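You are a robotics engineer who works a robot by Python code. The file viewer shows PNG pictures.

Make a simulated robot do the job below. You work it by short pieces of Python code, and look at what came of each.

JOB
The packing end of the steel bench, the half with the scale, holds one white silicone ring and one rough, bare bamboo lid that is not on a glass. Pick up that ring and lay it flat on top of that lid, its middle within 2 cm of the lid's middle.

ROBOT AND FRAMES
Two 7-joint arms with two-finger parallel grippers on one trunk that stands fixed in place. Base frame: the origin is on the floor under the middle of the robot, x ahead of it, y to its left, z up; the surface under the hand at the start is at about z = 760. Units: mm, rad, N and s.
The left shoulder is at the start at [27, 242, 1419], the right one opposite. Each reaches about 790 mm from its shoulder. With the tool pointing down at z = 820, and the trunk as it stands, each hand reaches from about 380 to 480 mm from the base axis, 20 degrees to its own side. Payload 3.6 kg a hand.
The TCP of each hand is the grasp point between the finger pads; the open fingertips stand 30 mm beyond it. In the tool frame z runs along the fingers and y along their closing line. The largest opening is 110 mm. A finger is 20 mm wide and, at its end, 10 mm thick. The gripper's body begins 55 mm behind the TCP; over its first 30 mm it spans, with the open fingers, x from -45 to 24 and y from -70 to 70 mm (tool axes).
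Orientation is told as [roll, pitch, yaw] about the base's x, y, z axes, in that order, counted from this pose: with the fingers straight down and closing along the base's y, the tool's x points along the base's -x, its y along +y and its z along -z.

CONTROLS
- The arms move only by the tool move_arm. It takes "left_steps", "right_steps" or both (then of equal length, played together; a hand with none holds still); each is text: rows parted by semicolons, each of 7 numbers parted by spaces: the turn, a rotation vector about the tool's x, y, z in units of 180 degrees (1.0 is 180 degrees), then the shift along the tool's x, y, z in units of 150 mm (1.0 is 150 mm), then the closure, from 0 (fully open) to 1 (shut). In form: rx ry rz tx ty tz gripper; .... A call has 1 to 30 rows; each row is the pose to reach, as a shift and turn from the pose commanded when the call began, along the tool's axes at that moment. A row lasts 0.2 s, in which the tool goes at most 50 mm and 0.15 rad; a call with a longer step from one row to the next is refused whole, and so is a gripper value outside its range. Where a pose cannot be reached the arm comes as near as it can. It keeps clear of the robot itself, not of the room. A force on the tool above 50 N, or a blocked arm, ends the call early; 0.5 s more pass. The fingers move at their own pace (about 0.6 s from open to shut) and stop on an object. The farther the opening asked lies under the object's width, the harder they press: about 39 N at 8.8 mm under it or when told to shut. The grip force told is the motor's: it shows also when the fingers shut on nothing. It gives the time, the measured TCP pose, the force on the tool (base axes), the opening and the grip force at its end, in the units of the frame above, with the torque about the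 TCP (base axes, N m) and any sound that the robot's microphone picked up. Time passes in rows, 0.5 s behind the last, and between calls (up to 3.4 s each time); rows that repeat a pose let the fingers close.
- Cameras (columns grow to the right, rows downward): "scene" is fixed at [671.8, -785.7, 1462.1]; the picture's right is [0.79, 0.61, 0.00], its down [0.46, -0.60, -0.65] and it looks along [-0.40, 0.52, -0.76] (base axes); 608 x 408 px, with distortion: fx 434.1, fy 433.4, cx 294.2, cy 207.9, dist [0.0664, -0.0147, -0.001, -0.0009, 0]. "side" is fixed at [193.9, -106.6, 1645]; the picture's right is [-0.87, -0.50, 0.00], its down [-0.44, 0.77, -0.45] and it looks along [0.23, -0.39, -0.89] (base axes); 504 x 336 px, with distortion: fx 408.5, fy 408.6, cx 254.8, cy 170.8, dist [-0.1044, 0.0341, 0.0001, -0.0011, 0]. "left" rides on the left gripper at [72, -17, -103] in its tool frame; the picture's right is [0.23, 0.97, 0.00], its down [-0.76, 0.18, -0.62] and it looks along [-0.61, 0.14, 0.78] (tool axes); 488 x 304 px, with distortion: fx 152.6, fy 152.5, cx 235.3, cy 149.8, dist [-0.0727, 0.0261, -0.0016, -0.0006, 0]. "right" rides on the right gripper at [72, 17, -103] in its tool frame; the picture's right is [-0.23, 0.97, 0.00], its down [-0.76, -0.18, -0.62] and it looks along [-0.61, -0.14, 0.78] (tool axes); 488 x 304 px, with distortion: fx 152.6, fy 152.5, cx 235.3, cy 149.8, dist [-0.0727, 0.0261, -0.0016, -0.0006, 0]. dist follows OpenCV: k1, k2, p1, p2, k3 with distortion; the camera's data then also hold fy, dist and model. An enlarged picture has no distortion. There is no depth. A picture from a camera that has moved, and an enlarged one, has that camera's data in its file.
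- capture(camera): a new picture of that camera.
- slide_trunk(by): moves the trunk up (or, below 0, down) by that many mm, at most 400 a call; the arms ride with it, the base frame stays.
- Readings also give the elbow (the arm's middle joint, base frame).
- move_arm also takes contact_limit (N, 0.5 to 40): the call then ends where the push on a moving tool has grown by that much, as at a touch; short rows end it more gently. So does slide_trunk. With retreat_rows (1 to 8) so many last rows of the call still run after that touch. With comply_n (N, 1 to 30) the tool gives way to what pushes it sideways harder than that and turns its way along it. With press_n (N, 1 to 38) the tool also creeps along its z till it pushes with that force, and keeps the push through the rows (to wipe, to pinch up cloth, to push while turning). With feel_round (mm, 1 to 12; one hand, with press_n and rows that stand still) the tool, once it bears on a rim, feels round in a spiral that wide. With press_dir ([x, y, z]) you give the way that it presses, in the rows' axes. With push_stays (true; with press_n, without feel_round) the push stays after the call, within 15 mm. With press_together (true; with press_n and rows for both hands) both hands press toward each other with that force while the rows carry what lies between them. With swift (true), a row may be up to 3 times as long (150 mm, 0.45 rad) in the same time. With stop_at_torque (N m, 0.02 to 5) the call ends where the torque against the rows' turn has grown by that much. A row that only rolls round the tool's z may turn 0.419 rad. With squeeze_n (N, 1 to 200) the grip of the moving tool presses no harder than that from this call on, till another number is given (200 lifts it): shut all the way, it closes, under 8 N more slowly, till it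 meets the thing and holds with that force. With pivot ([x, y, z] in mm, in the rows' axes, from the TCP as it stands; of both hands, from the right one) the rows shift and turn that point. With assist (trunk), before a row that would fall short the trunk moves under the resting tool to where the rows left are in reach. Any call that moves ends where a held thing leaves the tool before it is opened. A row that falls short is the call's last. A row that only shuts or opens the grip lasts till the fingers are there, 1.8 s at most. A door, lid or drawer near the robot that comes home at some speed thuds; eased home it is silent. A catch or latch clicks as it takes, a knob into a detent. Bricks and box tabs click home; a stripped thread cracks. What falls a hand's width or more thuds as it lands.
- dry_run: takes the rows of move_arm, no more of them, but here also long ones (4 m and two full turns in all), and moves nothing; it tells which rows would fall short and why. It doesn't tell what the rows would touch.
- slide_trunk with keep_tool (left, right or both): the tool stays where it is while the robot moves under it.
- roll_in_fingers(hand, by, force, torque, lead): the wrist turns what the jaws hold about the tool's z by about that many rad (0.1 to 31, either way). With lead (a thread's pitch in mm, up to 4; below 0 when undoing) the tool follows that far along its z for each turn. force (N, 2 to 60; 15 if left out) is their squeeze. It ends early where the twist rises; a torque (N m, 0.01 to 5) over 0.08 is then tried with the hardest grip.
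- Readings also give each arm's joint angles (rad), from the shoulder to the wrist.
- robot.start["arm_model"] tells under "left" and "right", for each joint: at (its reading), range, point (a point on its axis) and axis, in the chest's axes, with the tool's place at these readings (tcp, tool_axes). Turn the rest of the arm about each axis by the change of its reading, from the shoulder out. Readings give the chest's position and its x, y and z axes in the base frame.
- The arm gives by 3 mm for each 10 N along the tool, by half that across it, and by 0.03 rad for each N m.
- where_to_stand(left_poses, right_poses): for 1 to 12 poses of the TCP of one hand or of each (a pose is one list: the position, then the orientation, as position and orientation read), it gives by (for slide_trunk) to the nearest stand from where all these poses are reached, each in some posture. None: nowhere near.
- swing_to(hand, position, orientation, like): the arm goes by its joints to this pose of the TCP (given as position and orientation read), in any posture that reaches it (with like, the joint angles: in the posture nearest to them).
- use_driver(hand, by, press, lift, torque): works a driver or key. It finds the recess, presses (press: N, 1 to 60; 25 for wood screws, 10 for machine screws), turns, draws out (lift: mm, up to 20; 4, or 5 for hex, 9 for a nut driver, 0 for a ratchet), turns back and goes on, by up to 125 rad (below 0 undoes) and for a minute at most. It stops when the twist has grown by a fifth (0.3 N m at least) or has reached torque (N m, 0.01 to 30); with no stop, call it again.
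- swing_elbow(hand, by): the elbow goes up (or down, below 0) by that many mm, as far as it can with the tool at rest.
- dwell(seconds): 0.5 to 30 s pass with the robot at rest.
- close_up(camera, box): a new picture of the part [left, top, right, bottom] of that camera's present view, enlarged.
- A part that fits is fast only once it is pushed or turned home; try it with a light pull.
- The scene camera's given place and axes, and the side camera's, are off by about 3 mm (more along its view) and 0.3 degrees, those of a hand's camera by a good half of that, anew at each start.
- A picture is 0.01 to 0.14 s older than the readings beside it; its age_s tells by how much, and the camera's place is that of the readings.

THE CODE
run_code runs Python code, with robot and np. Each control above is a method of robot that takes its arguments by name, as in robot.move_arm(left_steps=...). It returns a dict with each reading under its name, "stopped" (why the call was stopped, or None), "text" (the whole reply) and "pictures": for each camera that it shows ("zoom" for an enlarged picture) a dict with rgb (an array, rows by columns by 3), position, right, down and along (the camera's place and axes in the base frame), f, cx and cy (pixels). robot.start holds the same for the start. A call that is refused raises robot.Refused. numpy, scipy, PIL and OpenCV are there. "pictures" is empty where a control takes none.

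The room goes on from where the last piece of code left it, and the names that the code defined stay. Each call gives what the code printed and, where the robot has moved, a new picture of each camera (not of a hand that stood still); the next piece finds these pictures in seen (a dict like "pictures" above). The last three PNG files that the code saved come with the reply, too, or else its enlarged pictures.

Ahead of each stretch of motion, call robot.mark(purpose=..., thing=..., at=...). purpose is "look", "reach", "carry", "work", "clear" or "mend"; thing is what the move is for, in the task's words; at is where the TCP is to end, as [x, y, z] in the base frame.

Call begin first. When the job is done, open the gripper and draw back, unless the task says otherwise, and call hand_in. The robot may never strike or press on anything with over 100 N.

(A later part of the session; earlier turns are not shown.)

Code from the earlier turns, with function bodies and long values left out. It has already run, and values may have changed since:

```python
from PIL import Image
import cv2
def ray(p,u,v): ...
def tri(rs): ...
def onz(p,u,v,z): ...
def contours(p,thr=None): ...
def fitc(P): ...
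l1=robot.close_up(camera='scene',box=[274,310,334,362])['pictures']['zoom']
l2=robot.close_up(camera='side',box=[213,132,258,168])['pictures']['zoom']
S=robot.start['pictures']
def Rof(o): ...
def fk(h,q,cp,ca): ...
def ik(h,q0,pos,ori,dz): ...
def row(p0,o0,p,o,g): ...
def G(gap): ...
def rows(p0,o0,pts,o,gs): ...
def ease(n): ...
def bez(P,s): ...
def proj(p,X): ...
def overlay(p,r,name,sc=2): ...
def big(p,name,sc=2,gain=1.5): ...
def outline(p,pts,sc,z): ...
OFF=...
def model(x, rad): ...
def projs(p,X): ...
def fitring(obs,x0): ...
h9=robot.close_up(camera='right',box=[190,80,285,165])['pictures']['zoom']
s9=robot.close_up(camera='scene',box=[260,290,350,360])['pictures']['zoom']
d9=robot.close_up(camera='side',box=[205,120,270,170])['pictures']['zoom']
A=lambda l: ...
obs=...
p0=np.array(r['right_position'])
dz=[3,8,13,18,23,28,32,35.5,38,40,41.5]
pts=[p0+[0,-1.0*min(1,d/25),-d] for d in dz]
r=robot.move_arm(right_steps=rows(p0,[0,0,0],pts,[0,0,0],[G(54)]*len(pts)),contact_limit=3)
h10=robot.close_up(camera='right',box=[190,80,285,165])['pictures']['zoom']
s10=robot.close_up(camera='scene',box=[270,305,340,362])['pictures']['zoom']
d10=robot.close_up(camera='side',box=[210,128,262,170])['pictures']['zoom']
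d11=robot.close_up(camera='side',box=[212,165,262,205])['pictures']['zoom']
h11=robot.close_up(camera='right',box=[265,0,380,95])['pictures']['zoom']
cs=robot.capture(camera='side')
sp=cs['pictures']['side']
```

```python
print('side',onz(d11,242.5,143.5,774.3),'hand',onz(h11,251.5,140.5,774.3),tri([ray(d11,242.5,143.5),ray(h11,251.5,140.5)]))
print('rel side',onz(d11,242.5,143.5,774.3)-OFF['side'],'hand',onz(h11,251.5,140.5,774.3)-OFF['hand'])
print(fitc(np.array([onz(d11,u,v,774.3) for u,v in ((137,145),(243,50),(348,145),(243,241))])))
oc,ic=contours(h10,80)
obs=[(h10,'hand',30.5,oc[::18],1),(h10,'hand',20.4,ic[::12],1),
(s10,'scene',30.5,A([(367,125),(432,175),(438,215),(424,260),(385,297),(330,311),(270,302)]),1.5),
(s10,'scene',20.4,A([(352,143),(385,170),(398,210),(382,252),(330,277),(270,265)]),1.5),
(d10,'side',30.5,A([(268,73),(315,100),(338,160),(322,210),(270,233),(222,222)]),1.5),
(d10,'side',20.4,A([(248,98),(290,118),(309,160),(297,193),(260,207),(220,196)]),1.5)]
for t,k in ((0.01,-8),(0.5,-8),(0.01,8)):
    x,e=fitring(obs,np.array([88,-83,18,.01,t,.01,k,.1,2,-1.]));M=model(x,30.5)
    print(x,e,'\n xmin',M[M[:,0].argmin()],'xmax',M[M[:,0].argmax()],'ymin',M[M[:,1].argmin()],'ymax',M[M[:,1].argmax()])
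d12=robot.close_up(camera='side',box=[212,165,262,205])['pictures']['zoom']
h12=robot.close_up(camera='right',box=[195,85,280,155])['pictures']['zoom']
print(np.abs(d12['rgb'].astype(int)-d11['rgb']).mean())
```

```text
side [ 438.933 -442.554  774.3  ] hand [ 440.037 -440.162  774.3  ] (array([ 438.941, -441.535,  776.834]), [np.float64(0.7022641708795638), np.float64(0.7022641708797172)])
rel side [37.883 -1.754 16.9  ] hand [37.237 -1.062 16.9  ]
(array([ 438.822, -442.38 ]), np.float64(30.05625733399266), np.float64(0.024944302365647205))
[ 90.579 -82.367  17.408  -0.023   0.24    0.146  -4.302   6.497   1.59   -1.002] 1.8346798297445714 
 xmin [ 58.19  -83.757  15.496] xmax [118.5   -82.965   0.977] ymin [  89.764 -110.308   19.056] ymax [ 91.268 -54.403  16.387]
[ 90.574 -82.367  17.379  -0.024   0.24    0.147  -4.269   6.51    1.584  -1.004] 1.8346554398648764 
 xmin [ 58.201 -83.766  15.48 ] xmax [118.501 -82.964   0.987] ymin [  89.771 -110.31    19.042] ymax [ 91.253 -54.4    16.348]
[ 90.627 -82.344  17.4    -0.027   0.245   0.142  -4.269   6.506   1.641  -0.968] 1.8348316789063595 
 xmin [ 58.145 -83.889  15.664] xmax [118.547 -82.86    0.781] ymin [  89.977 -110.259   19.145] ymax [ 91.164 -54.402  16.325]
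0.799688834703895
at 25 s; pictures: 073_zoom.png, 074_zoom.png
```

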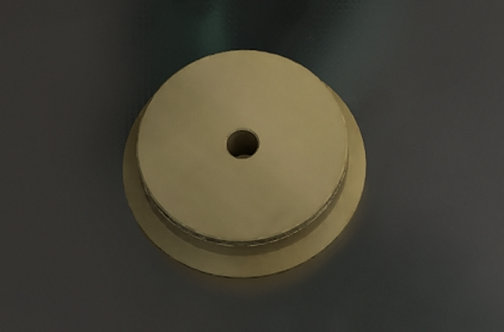

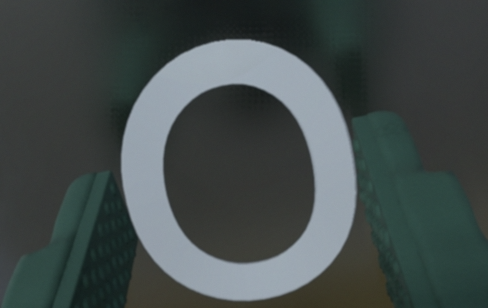

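```python
import time
fr=[]
for i in range(12):
    c_=robot.capture(camera='right');p=c_['pictures']['right']
    fr.append(cv2.resize(p['rgb'][80:170,190:285],None,fx=3.5,fy=3.5,interpolation=cv2.INTER_CUBIC));print(c_.get('t'),p['age_s'],end='; ')
print(c_.keys())
Image.fromarray(np.vstack([np.hstack(fr[i:i+4]) for i in (0,4,8)])).save('seq.png')
def rect(p,c,z=774.3):
    g=np.arange(-32,32,.16);X,Y=np.meshgrid(g,-g);P=np.c_[X.ravel()+c[0],Y.ravel()+c[1],np.full(X.size,z)]
    uv=projs(p,P)[0].reshape(len(g),len(g),2).astype(np.float32)
    im=cv2.remap(cv2.cvtColor(p['rgb'],cv2.COLOR_RGB2GRAY).astype(np.float32),uv[...,0],uv[...,1],cv2.INTER_LINEAR)
    m=(np.hypot(X,Y)<27)&(np.hypot(X,Y)>7)
    return np.clip(128+45*(im-im[m].mean())/im[m].std(),0,255).astype(np.uint8)
Image.fromarray(np.hstack([rect(l2,[489.6,-523.1]),rect(d11,[438.8,-442.4])])).save('grain.png')
```

```text
None 0.117; None 0.117; None 0.117; None 0.117; None 0.117; None 0.117; None 0.117; None 0.117; None 0.117; None 0.117; None 0.117; None 0.117; dict_keys(['stopped', 'text', 'taken', 'pictures'])
at 25 s; pictures: seq.png, grain.png
```

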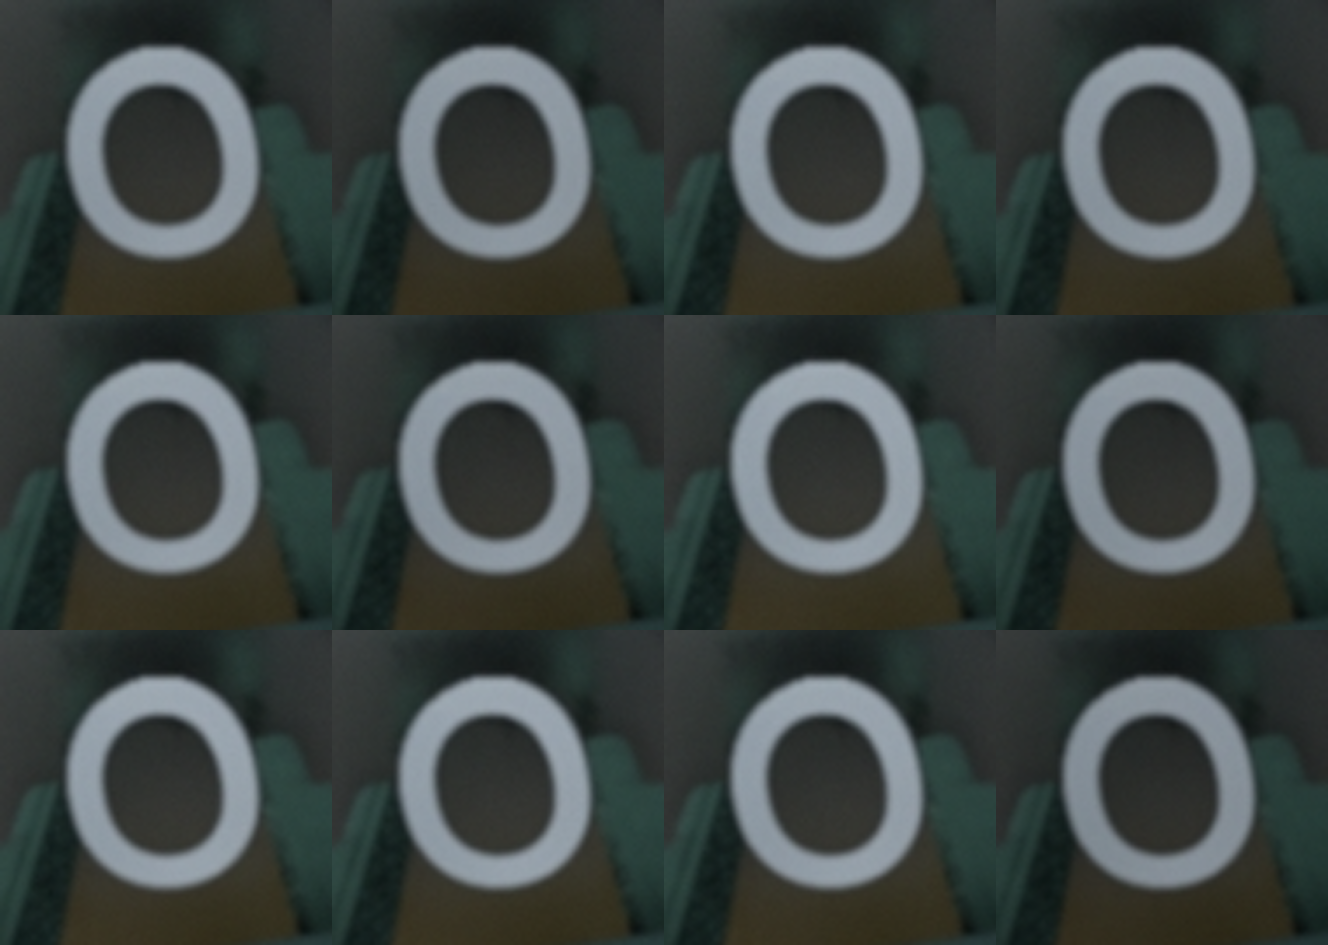

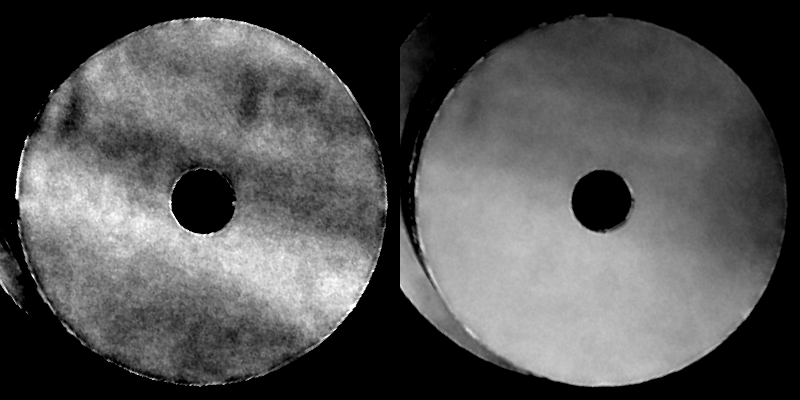

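```python
robot.mark(purpose='carry',thing='white silicone ring',at=[439,-441,810])
p0=np.array(r['right_position']);D=np.array([-51.3,81.3,0.])
ctrl=[p0,p0+[0,0,30],p0+[0,0,42],p0+D+[0,0,42],p0+D+[0,0,38],p0+D+[0,0,25],p0+D+[0,0,0.3]]
dense=np.array([bez(ctrl,s) for s in np.linspace(0,1,400)]);L=np.r_[0,np.cumsum(np.linalg.norm(np.diff(dense,axis=0),axis=1))]
pts=[dense[min(399,np.searchsorted(L,s*L[-1]))] for s in ease(19)]
print((np.array(pts)-p0).round(1))
r=robot.move_arm(right_steps=rows(p0,[0,0,0],pts,[0,0,0],[G(54)]*len(pts)));print(r['text'])
h13=robot.close_up(camera='right',box=[190,80,285,165])['pictures']['zoom']
s13=robot.close_up(camera='scene',box=[270,250,345,312])['pictures']['zoom']
d13=robot.close_up(camera='side',box=[210,163,264,205])['pictures']['zoom']
```

```text
[[ -0.    0.    1.3]
 [ -0.    0.    4.8]
 [ -0.2   0.3   9.9]
 [ -1.    1.6  16.4]
 [ -3.4   5.4  23.4]
 [ -7.4  11.7  28.8]
 [-12.5  19.8  32.6]
 [-18.2  28.8  35.1]
 [-24.   38.1  36.6]
 [-30.1  47.6  37.1]
 [-36.1  57.3  36.8]
 [-41.9  66.3  35.1]
 [-46.9  74.3  31.5]
 [-50.2  79.5  24.7]
 [-51.1  81.   16.8]
 [-51.3  81.3   9.9]
 [-51.3  81.3   4.6]
 [-51.3  81.3   1.4]
 [-51.3  81.3   0.3]]
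t: 29.4
left_position: [279.5, -53.6, 814.3]
left_orientation: [0.0, -0.001, -0.001]
left_contact_force: [0.0, -0.1, -0.1]
left_ft_torque: [-0.02, -0.01, 0.0]
left_finger_gap: 109.8
left_grip_force: 0.0
left_joint angles: [0.361, -0.079, -1.042, 1.772, 1.216, -2.562, 2.138]
left_elbow: [149.9, 191.9, 921.8]
right_position: [439.4, -441.4, 811.1]
right_orientation: [0.001, 0.001, 0.001]
right_contact_force: [-0.5, -0.1, 0.3]
right_ft_torque: [-0.01, 0.01, 0.01]
right_finger_gap: 53.1
right_grip_force: 0.4
right_joint angles: [0.49, 0.939, -0.527, 1.501, 1.541, -1.772, 0.794]
right_elbow: [156.5, -485.2, 1044.1]
right joints allow a turn about the tool's z of: [2.094, -3.665]
trunk travel left (down, up): [-335.0, 428.0]
chest position: [43.6, -0.5, 1221.3]
chest axes: [[0.993, 0.0, -0.1182], [0.0, 1.0, 0.0002], [0.1182, -0.0002, 0.993]]
at 29 s; pictures: scene, right, side, 088_zoom.png, 089_zoom.png, 090_zoom.png
```

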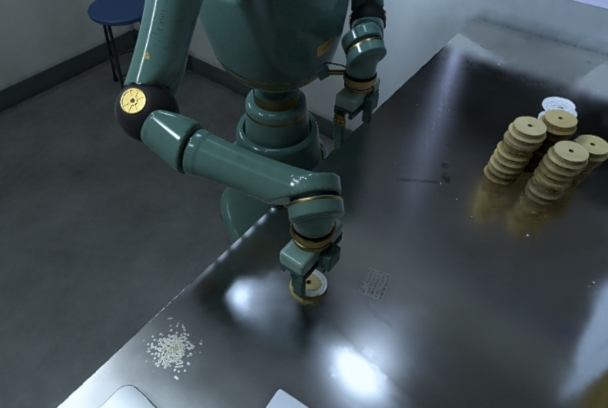

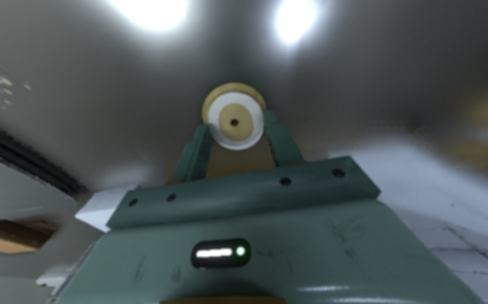

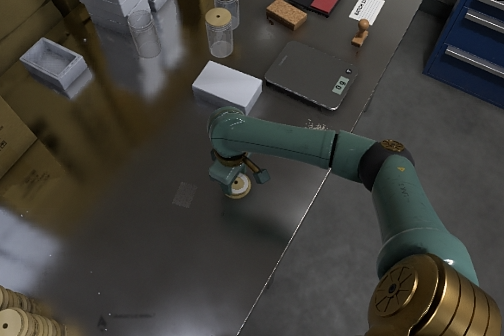

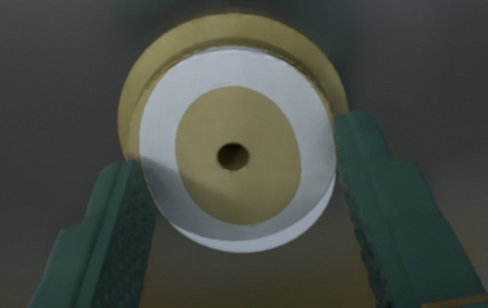

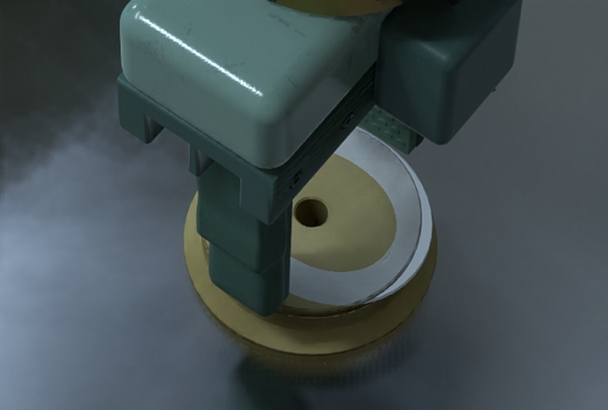

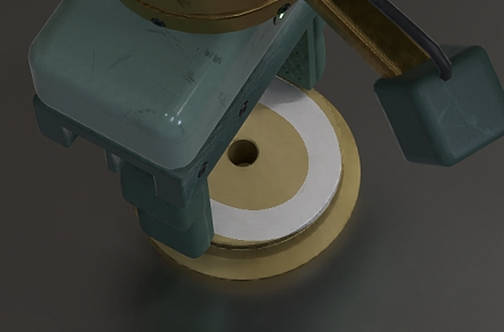

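```python
robot.mark(purpose='clear',thing='white silicone ring',at=[439,-441,921])
p0=np.array(r['right_position'])
gaps=[57.5,61,64.5,69,76,84]
up=ease(6)
pts=[p0]*len(gaps)+[p0+[0,0,110*s] for s in up]
gs=[G(g) for g in gaps]+[G(min(110,84+9*(i+1))) for i in range(len(up))]
r=robot.move_arm(right_steps=rows(p0,[0,0,0],pts,[0,0,0],gs));print(r['text'])
h14=robot.close_up(camera='right',box=[200,55,270,115])['pictures']['zoom']
s14=robot.close_up(camera='scene',box=[278,262,338,310])['pictures']['zoom']
d14=robot.close_up(camera='side',box=[212,165,262,205])['pictures']['zoom']
```

```text
t: 32.3
left_position: [279.5, -53.6, 814.3]
left_orientation: [0.0, -0.001, -0.001]
left_contact_force: [1.0, -0.1, 0.0]
left_ft_torque: [0.01, -0.01, 0.01]
left_finger_gap: 109.8
left_grip_force: 0.1
left_joint angles: [0.361, -0.079, -1.042, 1.772, 1.216, -2.562, 2.138]
left_elbow: [149.9, 191.9, 921.8]
right_position: [439.0, -442.4, 919.4]
right_orientation: [0.0, -0.001, 0.001]
right_contact_force: [0.0, -0.1, 0.7]
right_ft_torque: [-0.01, 0.01, -0.01]
right_finger_gap: 110.0
right_grip_force: 0.1
right_joint angles: [0.639, 1.114, -0.545, 1.702, 1.854, -2.018, 1.023]
right_elbow: [158.6, -515.4, 1101.6]
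right joints allow a turn about the tool's z of: [1.92, -4.189]
trunk travel left (down, up): [-335.0, 428.0]
chest position: [43.6, -0.5, 1221.3]
chest axes: [[0.993, 0.0, -0.1182], [0.0, 1.0, 0.0003], [0.1182, -0.0003, 0.993]]
at 32 s; pictures: scene, right, side, 093_zoom.png, 094_zoom.png, 095_zoom.png
```

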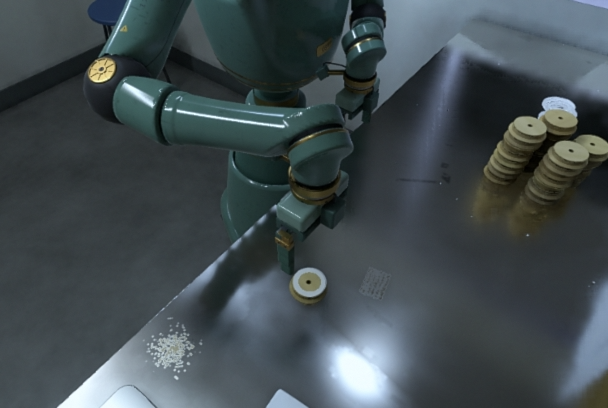

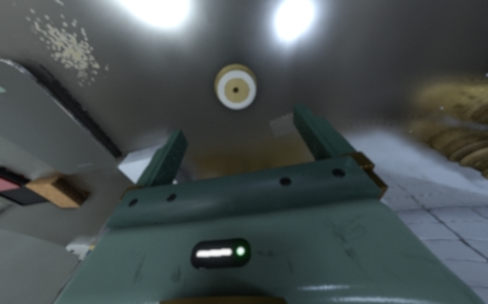

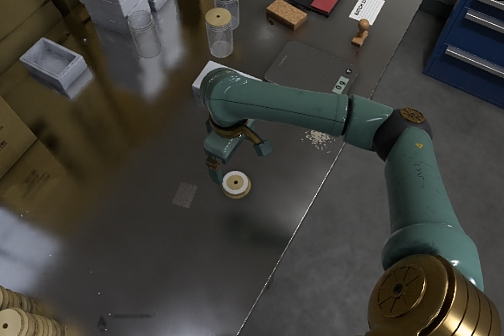

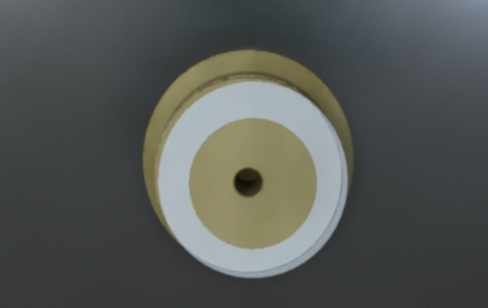

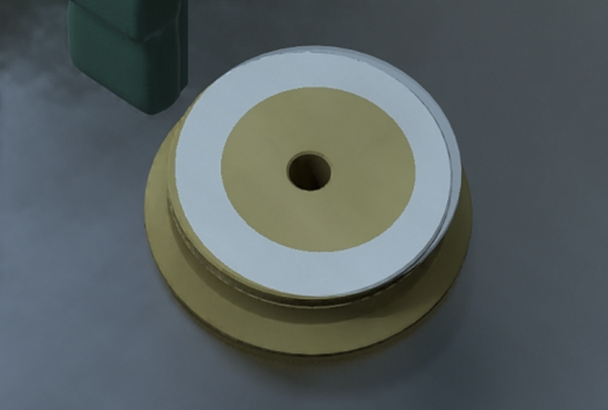

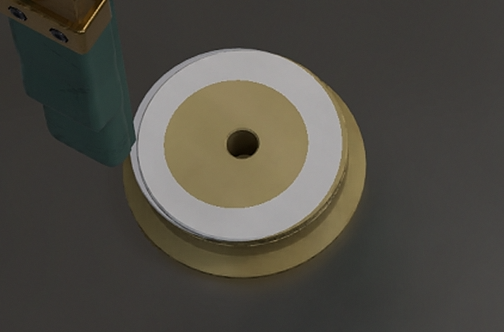

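```python
for p,pts,hole in ((s14,((221,169),(318,87),(416,169),(318,251)),(309.5,171)),(d14,((164,143),(236,80),(308,143),(236,208)),(242.5,143.5)),(h14,((189,183),(253,118),(317,183),(253,249)),(248,182))):
    c_,rad,e=fitc(np.array([onz(p,u,v,775) for u,v in pts]));l_=onz(p,*hole,774.3)[:2]
    print(c_,rad,l_,np.linalg.norm(c_-l_))
f=robot.close_up(camera='scene',box=[278,262,338,310])
```

```text
[ 441.423 -438.997] 20.437806405129304 [ 440.154 -440.467] 1.9415127893624238
[ 440.359 -441.39 ] 20.31784998196107 [ 438.933 -442.554] 1.840768199706653
[ 440.555 -440.784] 20.36991010487027 [ 438.908 -442.029] 2.0648519303654265
at 32 s; pictures: 097_zoom.png
```

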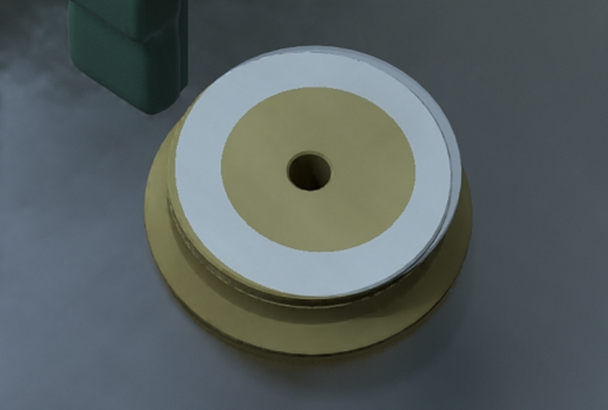

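Request:
hand_in()

```text
Handed in.
```

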